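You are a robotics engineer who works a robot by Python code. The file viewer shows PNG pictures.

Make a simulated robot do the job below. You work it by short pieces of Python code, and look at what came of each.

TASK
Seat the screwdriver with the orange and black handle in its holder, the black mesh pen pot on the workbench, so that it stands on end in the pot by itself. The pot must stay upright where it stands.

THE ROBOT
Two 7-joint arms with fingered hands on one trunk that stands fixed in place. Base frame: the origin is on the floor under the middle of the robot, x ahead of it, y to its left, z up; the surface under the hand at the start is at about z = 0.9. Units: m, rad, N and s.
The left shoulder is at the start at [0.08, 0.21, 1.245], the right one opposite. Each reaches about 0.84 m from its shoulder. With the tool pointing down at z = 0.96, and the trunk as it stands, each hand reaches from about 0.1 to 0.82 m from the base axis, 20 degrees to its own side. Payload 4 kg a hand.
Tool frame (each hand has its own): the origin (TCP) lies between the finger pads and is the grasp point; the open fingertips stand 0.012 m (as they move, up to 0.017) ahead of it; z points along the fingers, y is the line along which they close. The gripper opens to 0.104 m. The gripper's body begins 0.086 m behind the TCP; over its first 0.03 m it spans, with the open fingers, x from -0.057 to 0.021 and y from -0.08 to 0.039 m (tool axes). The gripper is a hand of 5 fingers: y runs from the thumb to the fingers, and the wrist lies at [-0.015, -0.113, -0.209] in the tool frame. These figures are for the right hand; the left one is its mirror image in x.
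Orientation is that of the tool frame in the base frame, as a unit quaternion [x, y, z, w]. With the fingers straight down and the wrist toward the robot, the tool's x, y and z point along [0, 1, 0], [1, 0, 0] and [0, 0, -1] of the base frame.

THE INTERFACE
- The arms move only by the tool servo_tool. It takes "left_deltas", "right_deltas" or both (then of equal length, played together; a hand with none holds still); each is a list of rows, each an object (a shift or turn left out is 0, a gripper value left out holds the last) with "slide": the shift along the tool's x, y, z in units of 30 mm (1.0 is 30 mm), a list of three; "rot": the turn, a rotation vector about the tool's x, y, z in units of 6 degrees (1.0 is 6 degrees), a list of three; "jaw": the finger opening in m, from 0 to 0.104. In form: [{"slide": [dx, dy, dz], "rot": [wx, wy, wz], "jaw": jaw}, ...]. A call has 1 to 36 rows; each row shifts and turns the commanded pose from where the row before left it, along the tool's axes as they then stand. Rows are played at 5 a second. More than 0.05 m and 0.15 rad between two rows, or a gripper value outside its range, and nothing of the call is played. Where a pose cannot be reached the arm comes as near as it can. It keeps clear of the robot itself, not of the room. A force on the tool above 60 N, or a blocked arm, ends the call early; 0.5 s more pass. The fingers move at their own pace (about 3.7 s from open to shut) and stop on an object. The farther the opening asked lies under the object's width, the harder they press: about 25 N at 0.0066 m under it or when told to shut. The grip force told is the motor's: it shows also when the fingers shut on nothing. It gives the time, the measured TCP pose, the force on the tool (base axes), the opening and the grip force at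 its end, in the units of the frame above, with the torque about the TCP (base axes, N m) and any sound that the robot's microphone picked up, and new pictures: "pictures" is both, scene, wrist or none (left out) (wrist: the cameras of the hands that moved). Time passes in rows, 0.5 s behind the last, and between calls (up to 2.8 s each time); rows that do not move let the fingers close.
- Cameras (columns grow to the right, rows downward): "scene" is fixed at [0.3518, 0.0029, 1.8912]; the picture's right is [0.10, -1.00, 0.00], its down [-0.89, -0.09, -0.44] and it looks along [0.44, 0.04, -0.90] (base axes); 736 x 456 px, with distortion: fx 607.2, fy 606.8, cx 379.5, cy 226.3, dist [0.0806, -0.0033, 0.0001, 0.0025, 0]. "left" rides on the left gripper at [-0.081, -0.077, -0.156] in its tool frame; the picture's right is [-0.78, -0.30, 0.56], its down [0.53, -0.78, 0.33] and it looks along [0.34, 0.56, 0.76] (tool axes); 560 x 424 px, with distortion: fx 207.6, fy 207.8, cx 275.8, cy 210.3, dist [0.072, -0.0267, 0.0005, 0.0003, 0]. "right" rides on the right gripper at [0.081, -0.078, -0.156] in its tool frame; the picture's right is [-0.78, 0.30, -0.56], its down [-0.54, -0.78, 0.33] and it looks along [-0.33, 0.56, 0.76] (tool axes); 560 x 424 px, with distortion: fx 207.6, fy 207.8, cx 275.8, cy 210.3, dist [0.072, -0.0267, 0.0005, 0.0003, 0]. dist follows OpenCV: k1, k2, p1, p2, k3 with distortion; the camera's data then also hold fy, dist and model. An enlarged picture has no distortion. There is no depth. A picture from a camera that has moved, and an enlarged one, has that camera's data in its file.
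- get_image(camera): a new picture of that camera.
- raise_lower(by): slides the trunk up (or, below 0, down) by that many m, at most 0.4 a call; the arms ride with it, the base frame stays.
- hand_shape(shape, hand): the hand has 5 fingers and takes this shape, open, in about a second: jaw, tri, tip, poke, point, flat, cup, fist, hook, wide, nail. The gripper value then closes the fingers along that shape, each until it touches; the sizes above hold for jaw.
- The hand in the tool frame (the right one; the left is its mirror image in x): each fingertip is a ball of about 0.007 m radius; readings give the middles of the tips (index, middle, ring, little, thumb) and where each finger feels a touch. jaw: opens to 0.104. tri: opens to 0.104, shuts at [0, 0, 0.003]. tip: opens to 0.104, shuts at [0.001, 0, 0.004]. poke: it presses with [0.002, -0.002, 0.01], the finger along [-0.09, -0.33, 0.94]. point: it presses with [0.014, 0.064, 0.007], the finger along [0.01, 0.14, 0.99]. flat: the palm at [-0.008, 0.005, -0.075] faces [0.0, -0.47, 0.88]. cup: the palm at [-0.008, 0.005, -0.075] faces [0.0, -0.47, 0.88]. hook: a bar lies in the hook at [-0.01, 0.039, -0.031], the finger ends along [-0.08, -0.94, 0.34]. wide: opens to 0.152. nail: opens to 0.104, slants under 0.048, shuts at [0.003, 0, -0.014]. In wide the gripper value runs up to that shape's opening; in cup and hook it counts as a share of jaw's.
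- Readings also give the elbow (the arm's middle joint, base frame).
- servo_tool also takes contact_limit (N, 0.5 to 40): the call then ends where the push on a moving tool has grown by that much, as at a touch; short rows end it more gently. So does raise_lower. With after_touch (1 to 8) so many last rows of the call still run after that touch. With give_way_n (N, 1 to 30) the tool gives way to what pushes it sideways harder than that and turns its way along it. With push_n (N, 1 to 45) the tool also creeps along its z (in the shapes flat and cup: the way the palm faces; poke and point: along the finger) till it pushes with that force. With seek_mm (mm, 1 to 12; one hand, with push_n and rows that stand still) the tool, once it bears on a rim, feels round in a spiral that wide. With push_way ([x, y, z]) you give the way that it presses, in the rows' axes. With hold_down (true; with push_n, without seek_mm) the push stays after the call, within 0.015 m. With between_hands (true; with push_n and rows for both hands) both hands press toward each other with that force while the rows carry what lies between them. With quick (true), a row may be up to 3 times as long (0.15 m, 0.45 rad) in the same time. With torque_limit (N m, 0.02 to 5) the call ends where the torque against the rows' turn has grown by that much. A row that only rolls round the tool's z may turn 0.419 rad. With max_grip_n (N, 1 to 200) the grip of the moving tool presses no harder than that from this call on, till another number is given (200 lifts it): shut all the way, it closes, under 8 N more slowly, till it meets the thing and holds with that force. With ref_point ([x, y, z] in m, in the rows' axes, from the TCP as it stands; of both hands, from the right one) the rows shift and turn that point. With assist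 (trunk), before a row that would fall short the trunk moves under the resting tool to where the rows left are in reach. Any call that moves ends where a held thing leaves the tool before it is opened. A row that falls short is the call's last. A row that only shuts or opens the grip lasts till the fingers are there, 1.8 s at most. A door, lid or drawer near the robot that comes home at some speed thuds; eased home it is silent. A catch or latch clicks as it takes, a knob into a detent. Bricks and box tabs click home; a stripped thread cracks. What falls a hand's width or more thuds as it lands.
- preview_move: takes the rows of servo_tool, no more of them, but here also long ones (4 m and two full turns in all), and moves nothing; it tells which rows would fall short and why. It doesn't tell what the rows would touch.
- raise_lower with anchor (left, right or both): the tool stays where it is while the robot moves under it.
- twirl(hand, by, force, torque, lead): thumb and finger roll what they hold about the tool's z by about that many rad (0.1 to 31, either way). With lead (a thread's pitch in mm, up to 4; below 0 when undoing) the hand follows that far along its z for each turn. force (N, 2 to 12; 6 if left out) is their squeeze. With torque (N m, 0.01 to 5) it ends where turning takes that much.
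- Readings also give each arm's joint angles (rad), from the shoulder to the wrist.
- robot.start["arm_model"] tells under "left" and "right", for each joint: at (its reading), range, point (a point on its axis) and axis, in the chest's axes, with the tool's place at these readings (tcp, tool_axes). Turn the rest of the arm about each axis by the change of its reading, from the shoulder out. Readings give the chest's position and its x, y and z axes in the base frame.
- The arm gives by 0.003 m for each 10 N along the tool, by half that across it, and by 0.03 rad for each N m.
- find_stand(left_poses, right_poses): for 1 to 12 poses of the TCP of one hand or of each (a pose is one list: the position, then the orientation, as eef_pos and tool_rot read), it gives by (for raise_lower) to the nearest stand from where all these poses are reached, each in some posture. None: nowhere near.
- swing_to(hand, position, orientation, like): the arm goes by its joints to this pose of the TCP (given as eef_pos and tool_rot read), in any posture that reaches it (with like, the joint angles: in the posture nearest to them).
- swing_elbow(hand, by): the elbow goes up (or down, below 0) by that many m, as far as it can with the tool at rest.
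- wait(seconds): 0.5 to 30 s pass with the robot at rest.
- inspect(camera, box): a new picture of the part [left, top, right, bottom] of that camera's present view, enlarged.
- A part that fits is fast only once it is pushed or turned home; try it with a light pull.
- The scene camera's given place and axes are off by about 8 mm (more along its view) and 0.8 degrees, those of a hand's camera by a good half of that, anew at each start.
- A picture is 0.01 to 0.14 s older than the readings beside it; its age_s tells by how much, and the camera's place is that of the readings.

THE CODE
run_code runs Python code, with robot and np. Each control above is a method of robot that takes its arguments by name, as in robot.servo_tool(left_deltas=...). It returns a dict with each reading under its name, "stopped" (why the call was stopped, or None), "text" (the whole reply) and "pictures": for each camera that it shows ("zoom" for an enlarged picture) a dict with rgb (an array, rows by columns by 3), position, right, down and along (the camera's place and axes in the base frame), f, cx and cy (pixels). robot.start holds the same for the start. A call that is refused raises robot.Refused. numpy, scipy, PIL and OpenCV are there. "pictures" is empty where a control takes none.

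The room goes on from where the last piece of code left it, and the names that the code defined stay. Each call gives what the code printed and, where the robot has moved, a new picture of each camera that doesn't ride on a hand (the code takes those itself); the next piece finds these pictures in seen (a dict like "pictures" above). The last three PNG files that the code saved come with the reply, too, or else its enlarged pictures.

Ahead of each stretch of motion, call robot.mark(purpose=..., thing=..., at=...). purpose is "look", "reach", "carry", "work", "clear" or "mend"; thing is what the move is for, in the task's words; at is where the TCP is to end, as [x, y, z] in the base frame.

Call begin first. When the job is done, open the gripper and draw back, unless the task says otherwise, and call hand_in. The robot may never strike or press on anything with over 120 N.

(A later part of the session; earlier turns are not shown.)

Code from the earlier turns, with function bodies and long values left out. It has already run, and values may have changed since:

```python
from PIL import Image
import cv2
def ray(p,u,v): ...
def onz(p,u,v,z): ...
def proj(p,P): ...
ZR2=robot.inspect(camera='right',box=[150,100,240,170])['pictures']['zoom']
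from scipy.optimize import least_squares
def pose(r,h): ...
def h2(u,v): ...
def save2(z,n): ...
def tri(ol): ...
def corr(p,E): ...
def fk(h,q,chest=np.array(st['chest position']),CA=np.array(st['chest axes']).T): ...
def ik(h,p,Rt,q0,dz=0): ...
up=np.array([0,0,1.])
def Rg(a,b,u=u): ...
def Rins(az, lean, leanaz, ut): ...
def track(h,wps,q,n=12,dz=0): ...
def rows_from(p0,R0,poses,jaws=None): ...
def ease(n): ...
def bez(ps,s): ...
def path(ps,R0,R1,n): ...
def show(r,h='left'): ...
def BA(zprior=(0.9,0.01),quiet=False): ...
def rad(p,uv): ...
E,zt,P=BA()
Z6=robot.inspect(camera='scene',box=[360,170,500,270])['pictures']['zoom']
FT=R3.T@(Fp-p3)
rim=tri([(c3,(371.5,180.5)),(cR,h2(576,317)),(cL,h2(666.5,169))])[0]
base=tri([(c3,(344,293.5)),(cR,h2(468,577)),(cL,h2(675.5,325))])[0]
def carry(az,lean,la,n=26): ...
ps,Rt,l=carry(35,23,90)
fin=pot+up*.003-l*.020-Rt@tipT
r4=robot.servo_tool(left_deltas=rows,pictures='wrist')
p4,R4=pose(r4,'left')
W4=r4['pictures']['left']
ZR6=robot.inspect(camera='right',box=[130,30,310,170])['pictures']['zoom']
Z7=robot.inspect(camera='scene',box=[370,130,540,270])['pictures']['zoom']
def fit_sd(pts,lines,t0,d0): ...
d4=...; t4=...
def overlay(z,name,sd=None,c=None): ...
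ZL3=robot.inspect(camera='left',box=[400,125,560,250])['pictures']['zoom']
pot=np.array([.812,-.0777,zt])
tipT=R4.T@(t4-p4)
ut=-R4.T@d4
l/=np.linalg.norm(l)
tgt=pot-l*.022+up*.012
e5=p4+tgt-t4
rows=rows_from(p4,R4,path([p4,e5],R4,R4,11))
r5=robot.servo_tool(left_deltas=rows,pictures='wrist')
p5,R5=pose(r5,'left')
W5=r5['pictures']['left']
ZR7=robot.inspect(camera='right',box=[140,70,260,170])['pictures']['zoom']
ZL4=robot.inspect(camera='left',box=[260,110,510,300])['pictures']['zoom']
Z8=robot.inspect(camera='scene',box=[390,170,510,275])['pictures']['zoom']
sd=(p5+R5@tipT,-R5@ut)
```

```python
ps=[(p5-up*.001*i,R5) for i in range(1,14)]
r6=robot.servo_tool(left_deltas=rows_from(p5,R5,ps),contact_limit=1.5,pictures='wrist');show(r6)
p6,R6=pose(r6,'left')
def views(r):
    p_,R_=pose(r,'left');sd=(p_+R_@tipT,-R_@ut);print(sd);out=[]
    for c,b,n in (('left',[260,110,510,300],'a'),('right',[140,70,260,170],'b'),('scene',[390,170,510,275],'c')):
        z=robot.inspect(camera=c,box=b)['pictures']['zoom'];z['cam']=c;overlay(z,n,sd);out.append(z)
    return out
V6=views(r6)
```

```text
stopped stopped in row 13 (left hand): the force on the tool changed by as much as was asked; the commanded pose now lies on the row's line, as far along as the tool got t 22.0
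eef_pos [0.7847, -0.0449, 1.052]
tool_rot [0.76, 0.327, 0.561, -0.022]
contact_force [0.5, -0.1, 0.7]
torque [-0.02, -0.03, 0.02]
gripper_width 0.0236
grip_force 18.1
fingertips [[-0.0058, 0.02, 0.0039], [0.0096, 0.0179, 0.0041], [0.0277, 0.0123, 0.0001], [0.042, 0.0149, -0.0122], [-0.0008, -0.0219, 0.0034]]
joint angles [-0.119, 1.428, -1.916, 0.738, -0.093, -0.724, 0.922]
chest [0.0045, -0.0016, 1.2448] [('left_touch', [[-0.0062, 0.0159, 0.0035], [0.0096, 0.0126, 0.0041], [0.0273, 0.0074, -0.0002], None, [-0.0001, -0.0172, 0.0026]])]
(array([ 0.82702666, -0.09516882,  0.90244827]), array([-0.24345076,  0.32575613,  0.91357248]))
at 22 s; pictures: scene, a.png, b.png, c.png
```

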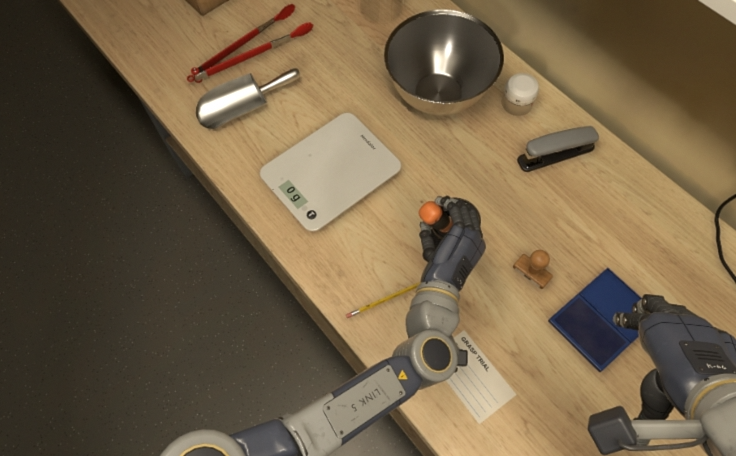

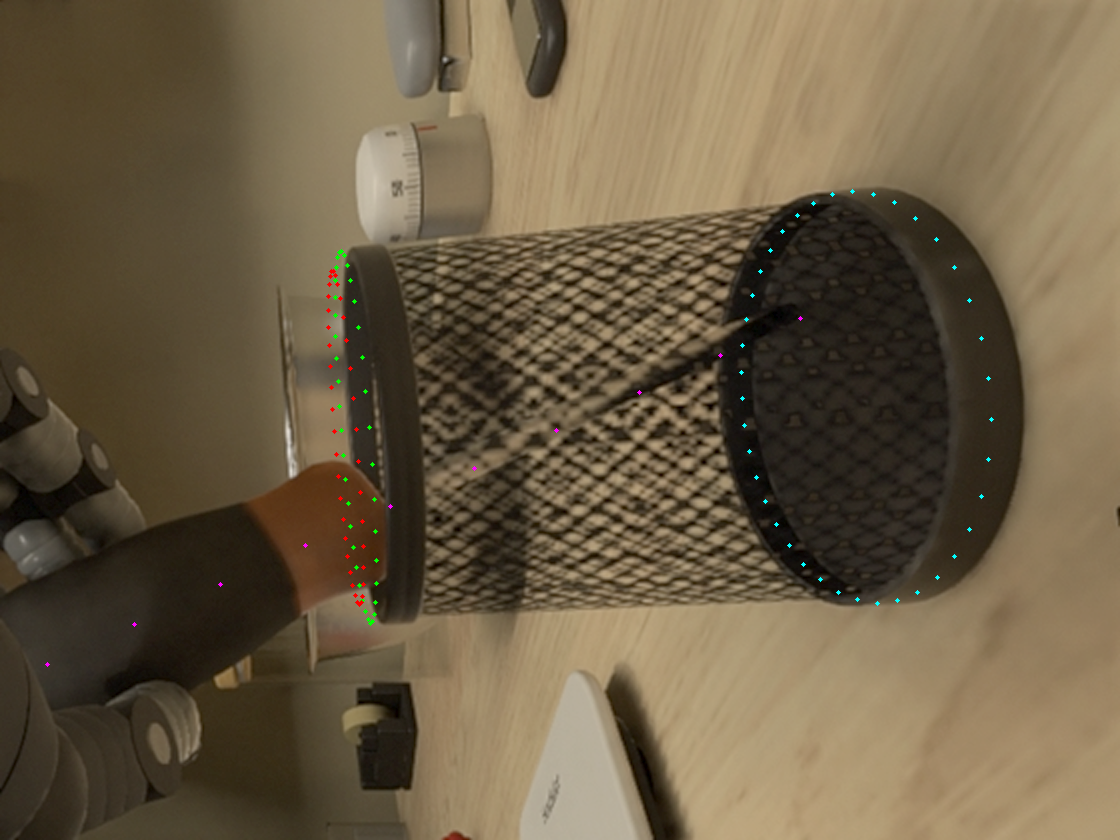

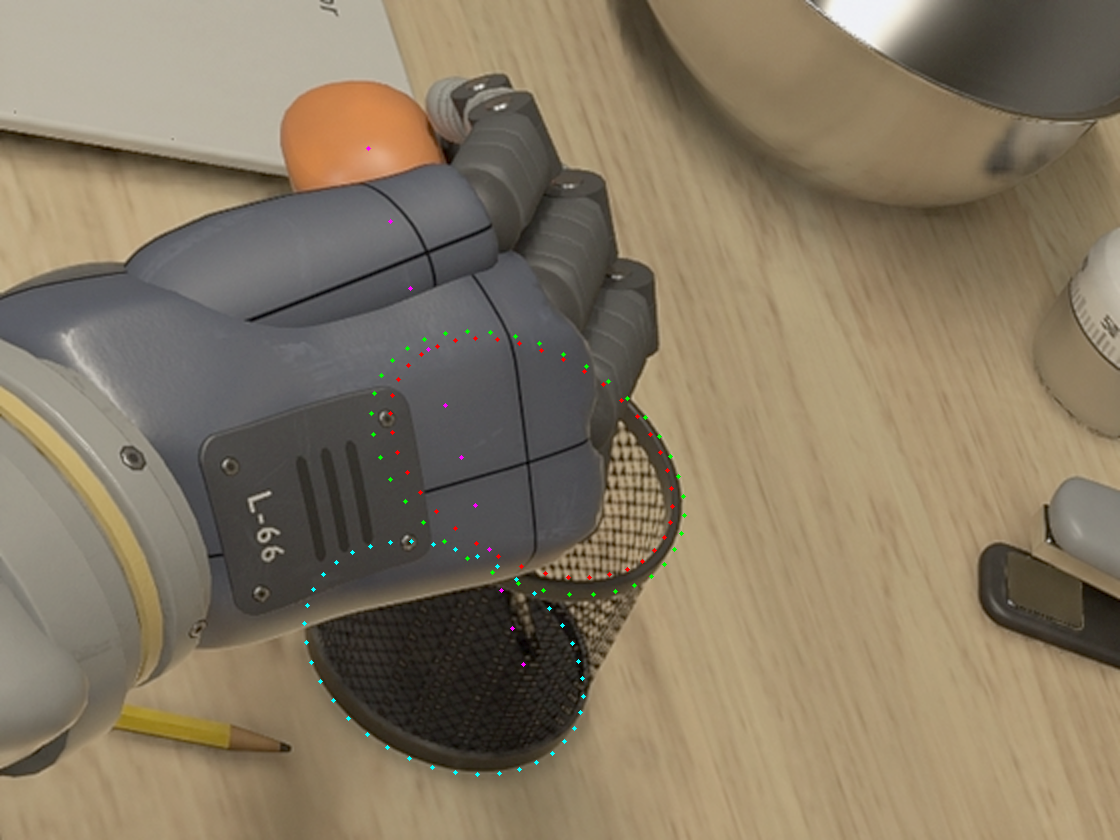

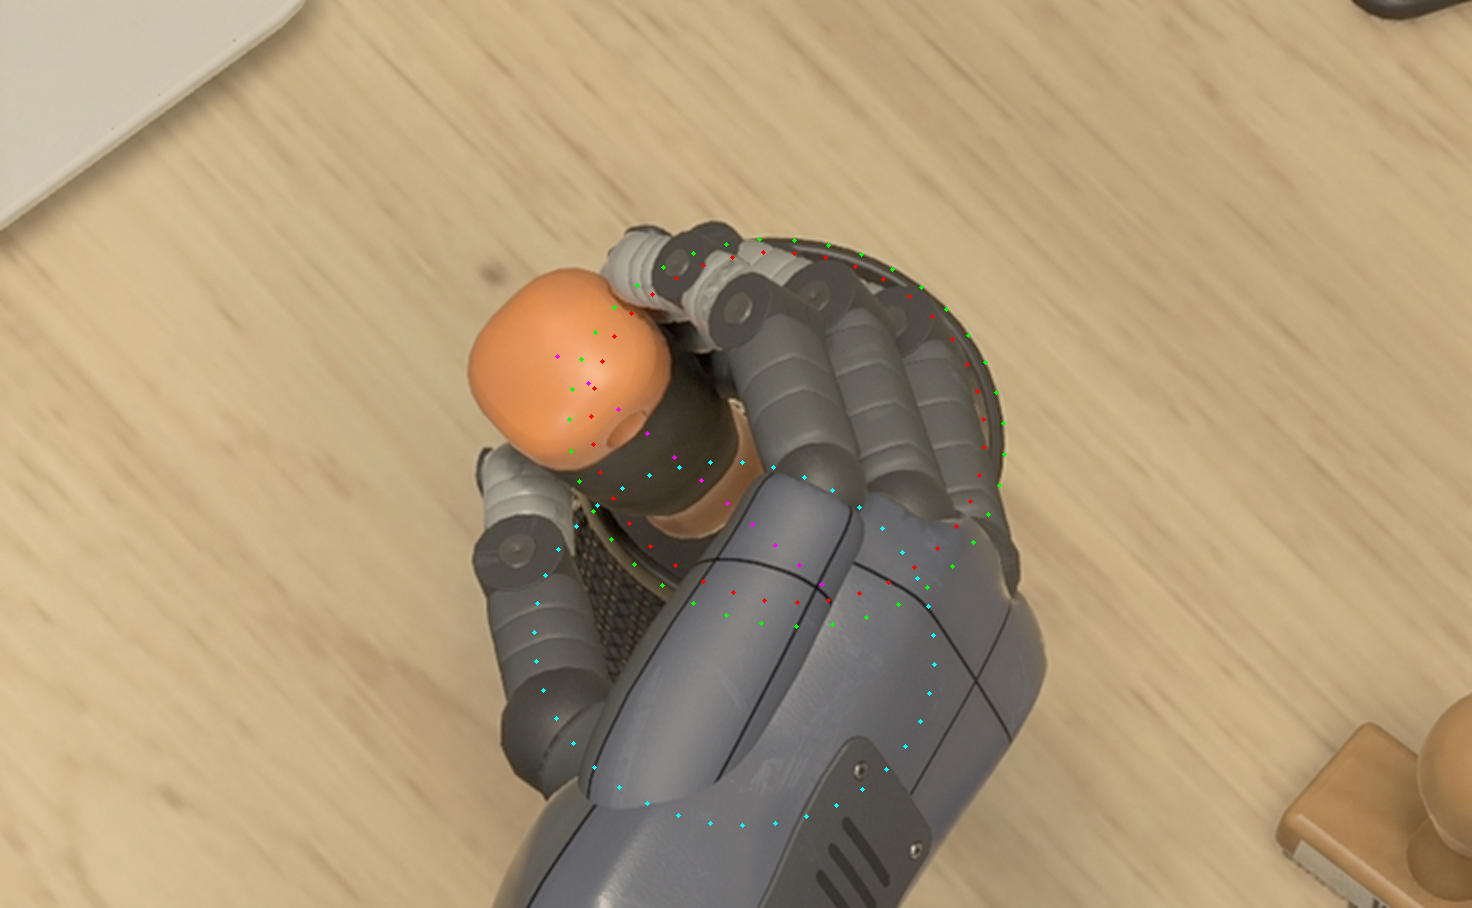

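```python
robot.mark(purpose='clear',thing='screwdriver with the orange and black handle',at=[float(x) for x in p6])
js=list(np.arange(.028,.056,.0035))+[.058,.064,.070,.076]
r7=robot.servo_tool(left_deltas=[{'jaw':float(j)} for j in js],pictures='wrist');show(r7)
V7=views(r7)
```

```text
stopped None t 26.3
eef_pos [0.7835, -0.0454, 1.0516]
tool_rot [0.76, 0.327, 0.561, -0.022]
contact_force [-0.4, -0.6, -0.4]
torque [-0.04, 0.0, 0.01]
gripper_width 0.0755
grip_force 0.1
fingertips [[-0.0055, 0.0454, 0.0042], [0.0113, 0.0447, 0.0024], [0.0282, 0.0463, 0.0005], [0.0418, 0.0424, -0.0127], [-0.0005, -0.0457, 0.0029]]
joint angles [-0.115, 1.428, -1.916, 0.745, -0.093, -0.728, 0.92]
chest [0.0045, -0.0016, 1.2448] []
(array([ 0.82582666, -0.09566882,  0.90204827]), array([-0.24345076,  0.32575613,  0.91357248]))
at 26 s; pictures: scene, a.png, b.png, c.png
```

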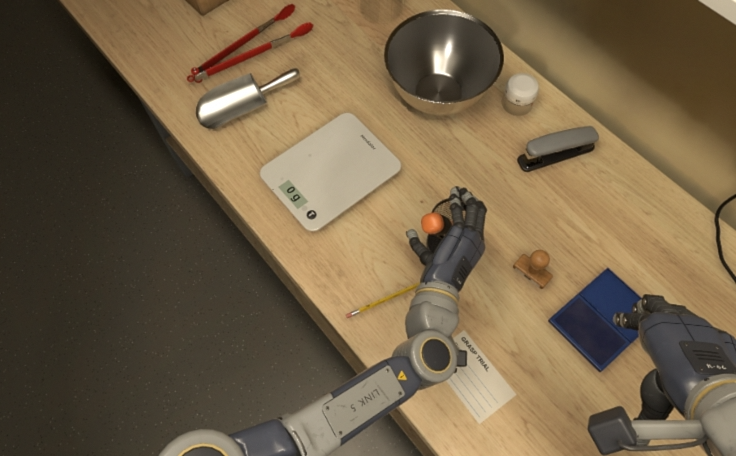

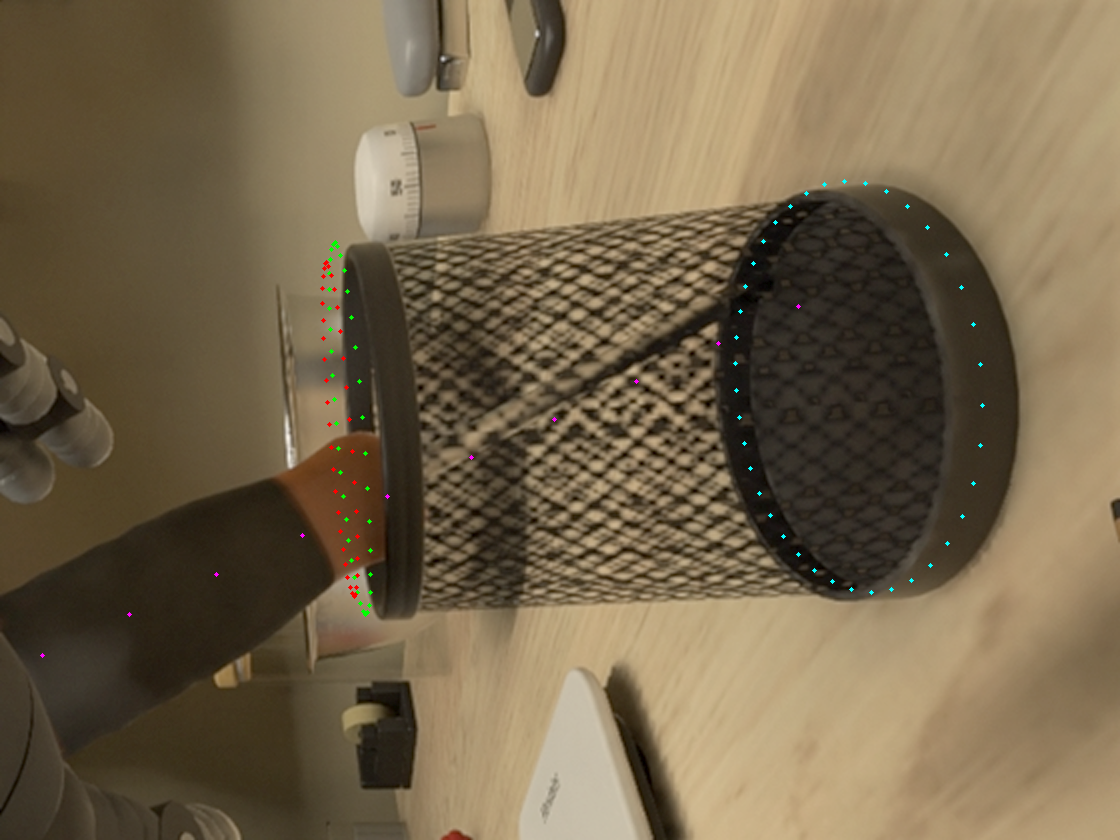

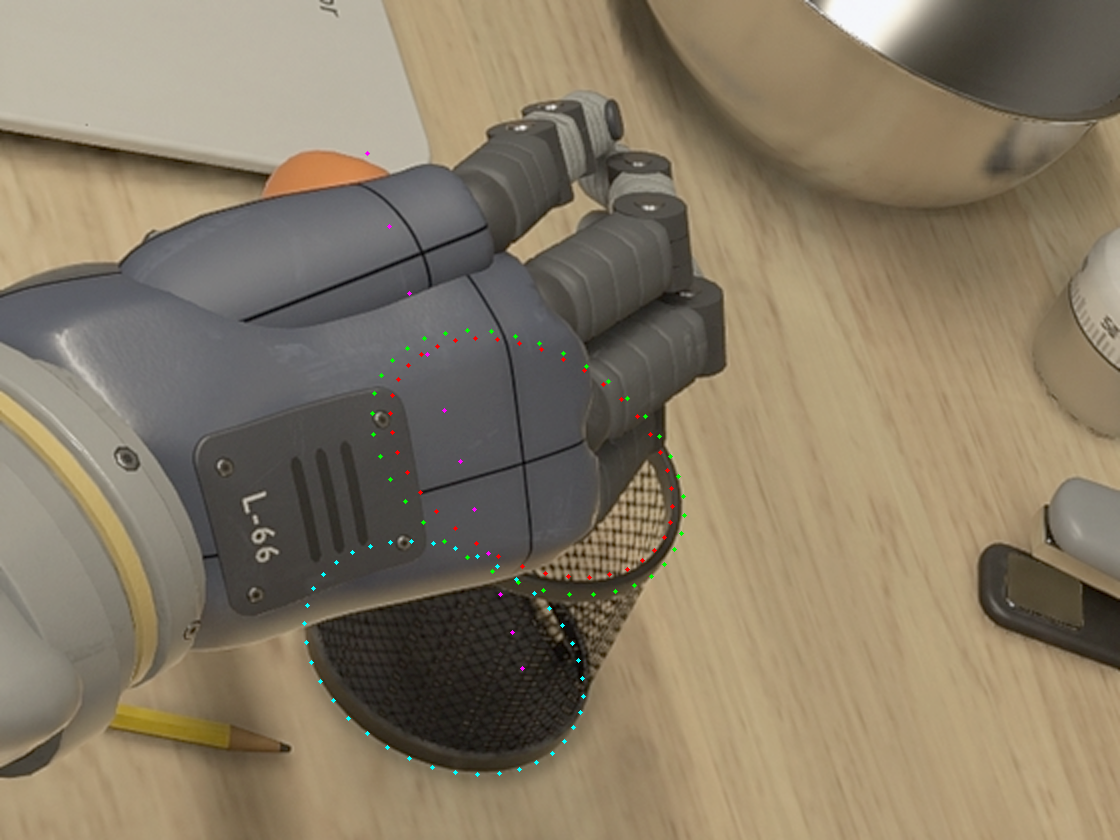

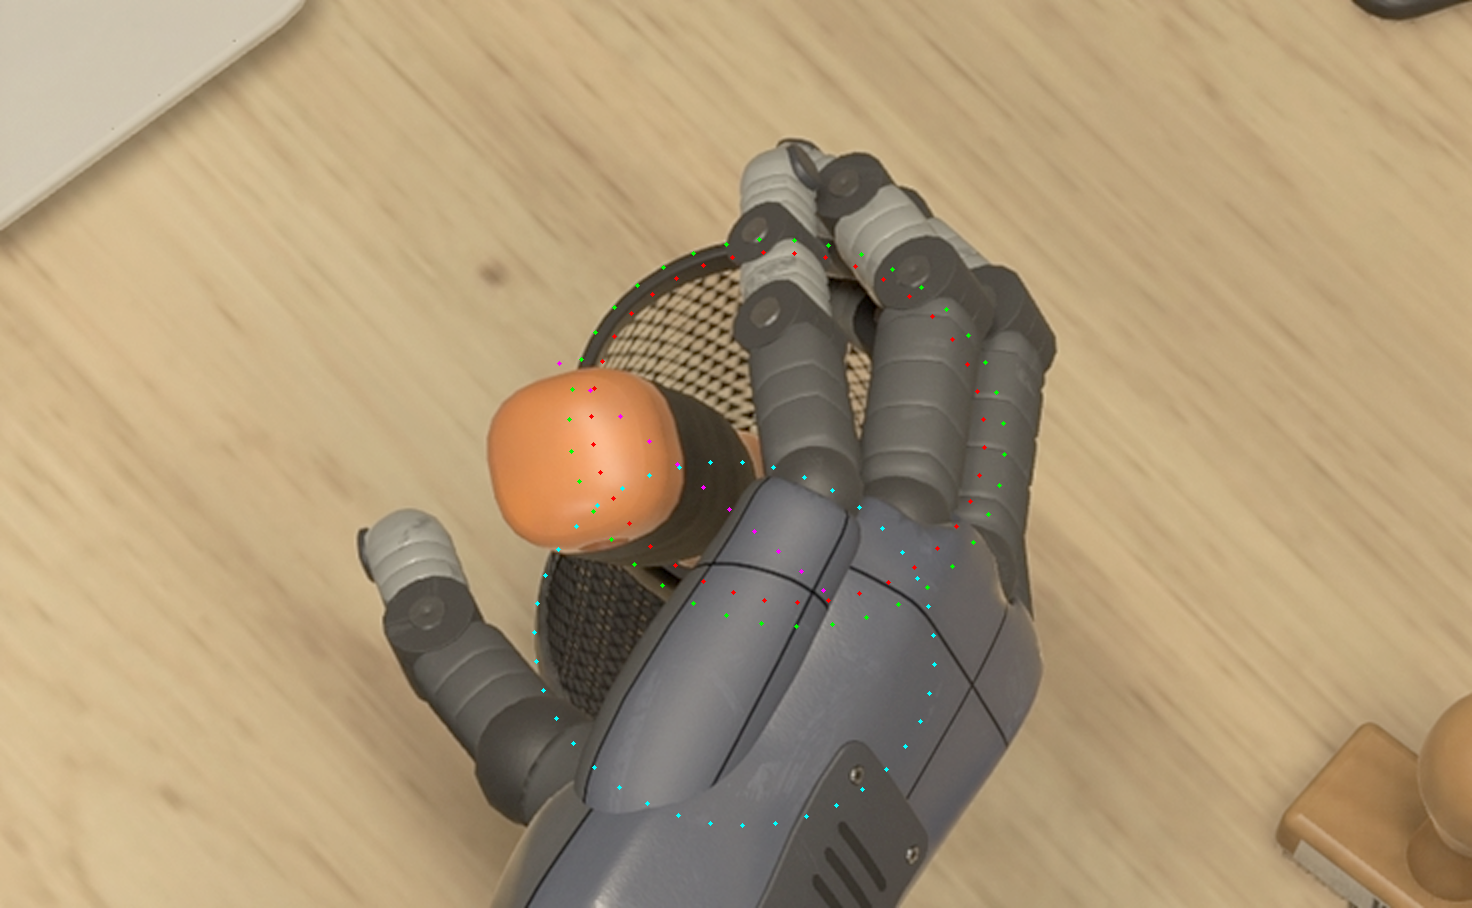

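```python
t7,d7=fit_sd([(V7[0],h2(775,284),0,.7),(V7[0],h2(306,529),.1263,1),(V7[1],h2(572,660),0,.7),(V7[2],h2(585,458),.197,.7)],[(V7[0],h2(600,376))],p6+R6@tipT,-R6@ut)
p7,R7=pose(r7,'left');print(R7.round(2))
back=p7+np.array([-.135,-.01,.085])
ps=path([p7,p7-R7[:,2]*.08,back],R7,R7,10)
ftl=np.array(r7['left_fingertips'])
for p_,R_ in ps:
    f=p_+ftl@R_.T;s=np.clip((f-t7)@d7,0,.195)
    print(p_.round(3),(np.linalg.norm(f-t7-s[:,None]*d7,axis=1)-.018-.008).round(3),(p_+R_@[.015,-.113,-.209]).round(3))
rows=rows_from(p7,R7,ps,np.minimum(.104,.076+.006*np.arange(1,11)))
print(robot.preview_move(left_deltas=rows)['text'])
```

```text
res [ 0.2  0.8  0.4  0.1 -0.7  0.9 -1.6 -0.8 -1.4 -0.9  0.  -0.5 -1. ]
tip [ 0.8396 -0.1024  0.9011] lean 30.324816558287917 az 137.40198230992368
[[ 0.16  0.52  0.84]
 [ 0.47 -0.79  0.4 ]
 [ 0.87  0.33 -0.37]]
[ 0.78  -0.047  1.053] [0.024 0.027 0.032 0.032 0.013] [ 0.548 -0.035  1.106]
[ 0.77  -0.051  1.058] [0.025 0.027 0.031 0.033 0.013] [ 0.538 -0.039  1.111]
[ 0.754 -0.057  1.066] [0.03  0.029 0.033 0.039 0.017] [ 0.523 -0.045  1.118]
[ 0.736 -0.061  1.076] [0.038 0.036 0.041 0.051 0.029] [ 0.504 -0.049  1.128]
[ 0.716 -0.064  1.088] [0.048 0.049 0.054 0.067 0.047] [ 0.484 -0.052  1.14 ]
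[ 0.696 -0.064  1.101] [0.062 0.065 0.071 0.086 0.068] [ 0.464 -0.052  1.153]
[ 0.678 -0.062  1.114] [0.078 0.082 0.089 0.105 0.089] [ 0.446 -0.05   1.166]
[ 0.663 -0.059  1.125] [0.092 0.097 0.104 0.121 0.107] [ 0.431 -0.047  1.178]
[ 0.652 -0.057  1.134] [0.102 0.108 0.116 0.133 0.119] [ 0.42  -0.044  1.186]
[ 0.648 -0.055  1.137] [0.106 0.112 0.12  0.137 0.124] [ 0.417 -0.043  1.189]
every row is in reach
left fingertips at the last pose, as now bent (base frame): [[0.675, -0.092, 1.145], [0.676, -0.084, 1.16], [0.677, -0.078, 1.176], [0.667, -0.074, 1.192], [0.627, -0.018, 1.12]]
at 26 s; pictures: scene
```

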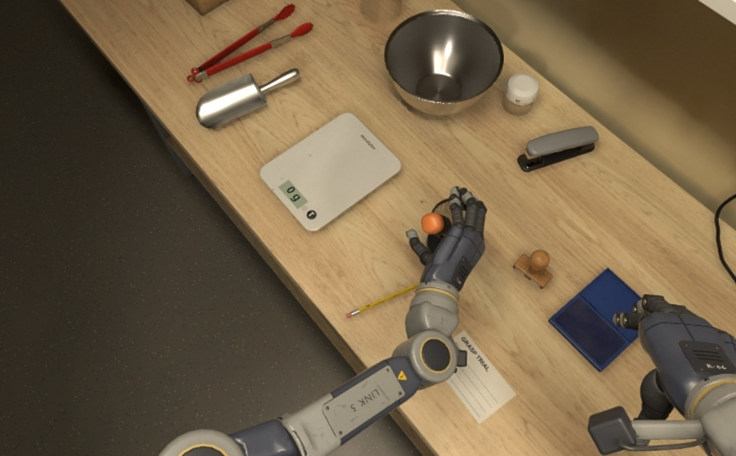

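```python
robot.mark(purpose='clear',thing='screwdriver with the orange and black handle',at=[float(x) for x in back])
r8=robot.servo_tool(left_deltas=rows,pictures='wrist');show(r8)
save2(r8['pictures']['left'],'a')
za=robot.inspect(camera='right',box=[140,70,260,170])['pictures']['zoom'];za['cam']='right';overlay(za,'b',(t7,d7))
zb=robot.inspect(camera='scene',box=[390,170,510,275])['pictures']['zoom'];zb['cam']='scene';overlay(zb,'c',(t7,d7))
```

```text
stopped None t 28.7
eef_pos [0.6488, -0.0565, 1.1371]
tool_rot [0.76, 0.326, 0.562, -0.023]
contact_force [-0.2, 0.4, -0.1]
torque [-0.01, 0.01, -0.01]
gripper_width 0.1041
grip_force 0.0
fingertips [[-0.0064, 0.0586, 0.0029], [0.0108, 0.0589, 0.005], [0.0279, 0.0583, -0.0004], [0.0437, 0.0568, -0.0189], [0.0003, -0.0603, 0.0026]]
joint angles [0.056, 1.642, -1.834, 1.461, 0.108, -1.215, 0.747]
chest [0.0038, -0.0007, 1.2404] []
at 29 s; pictures: scene, a.png, b.png, c.png
```

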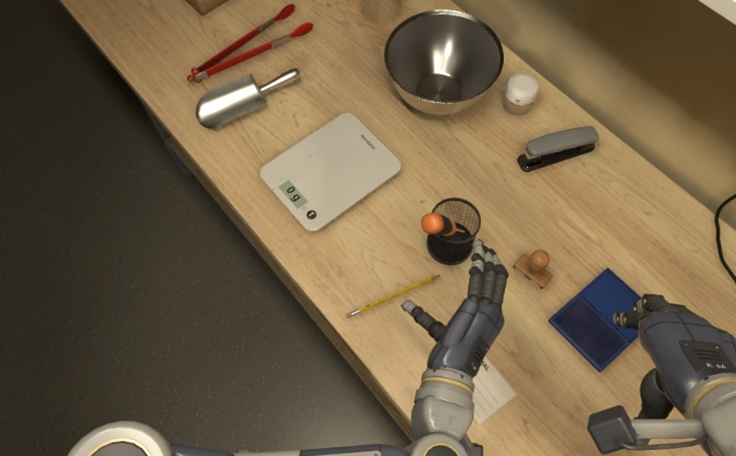

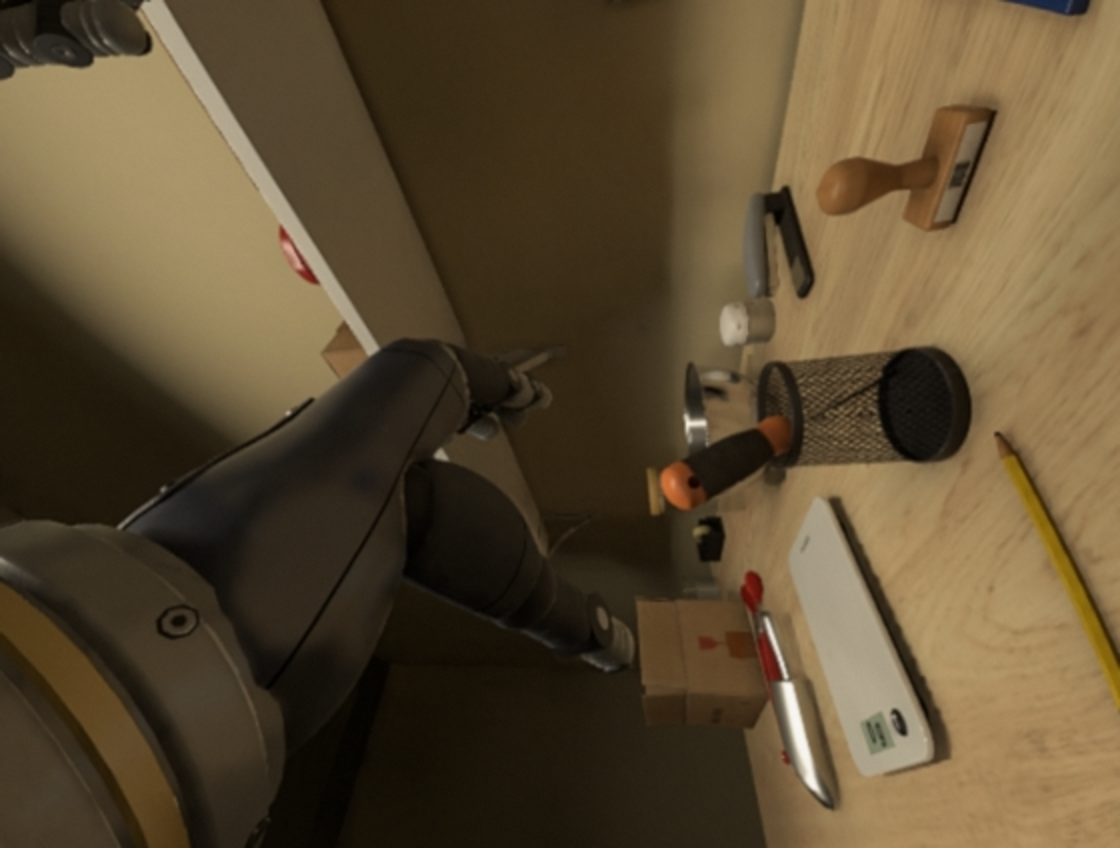

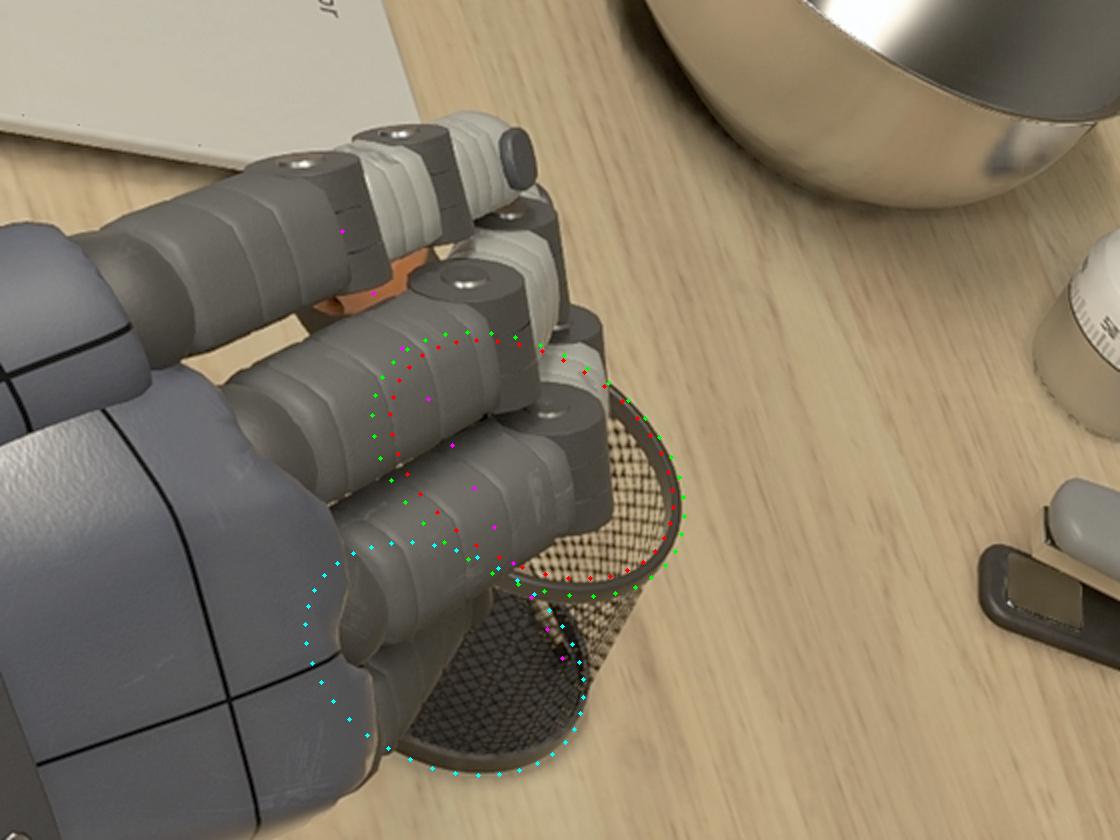

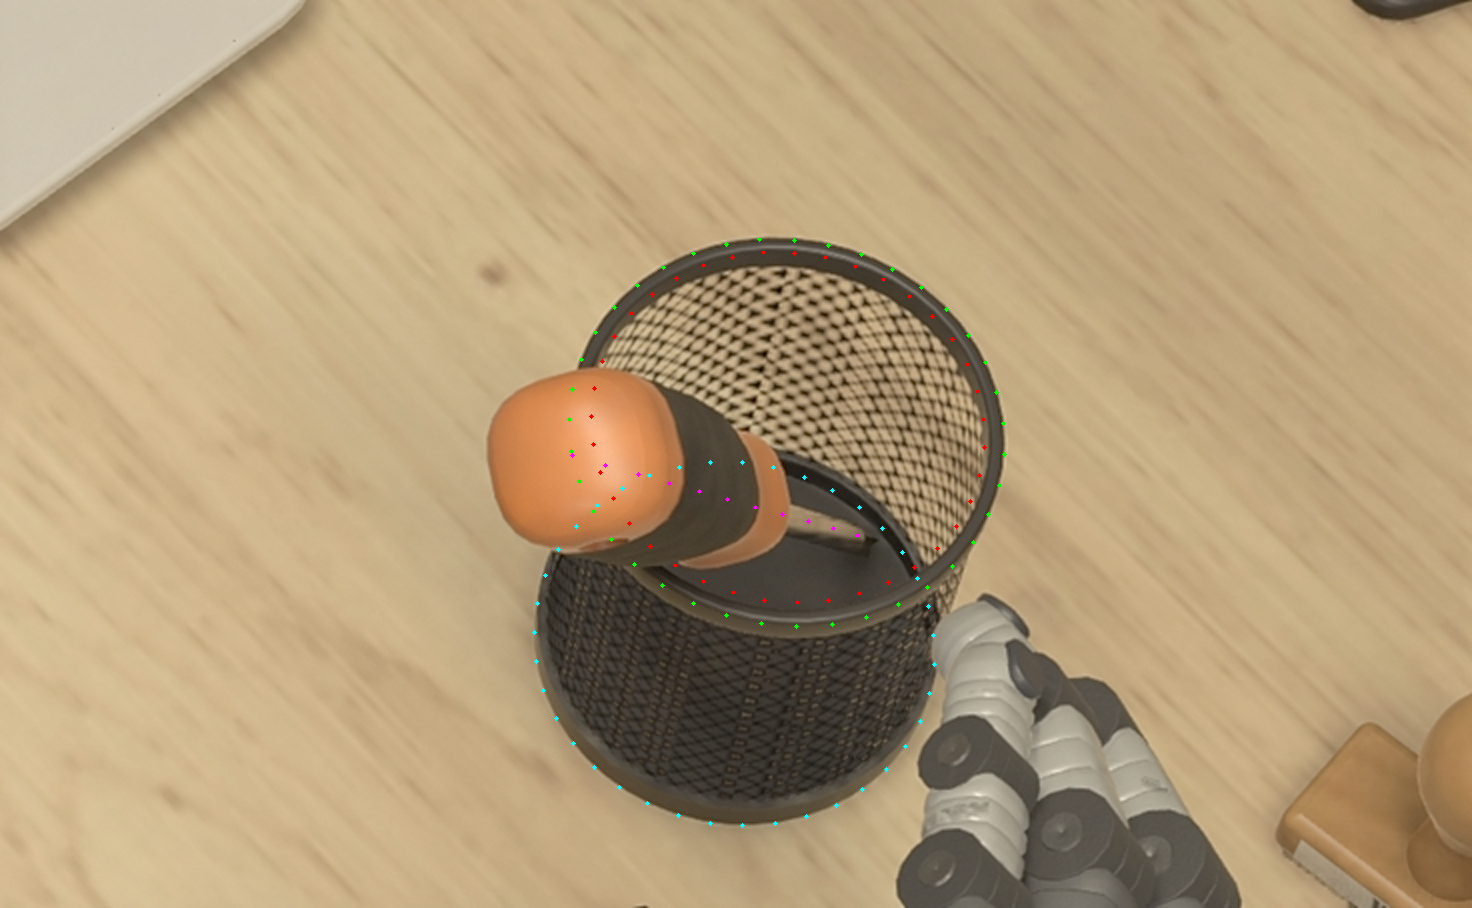

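Request:
hand_in()

```text
Handed in.
```

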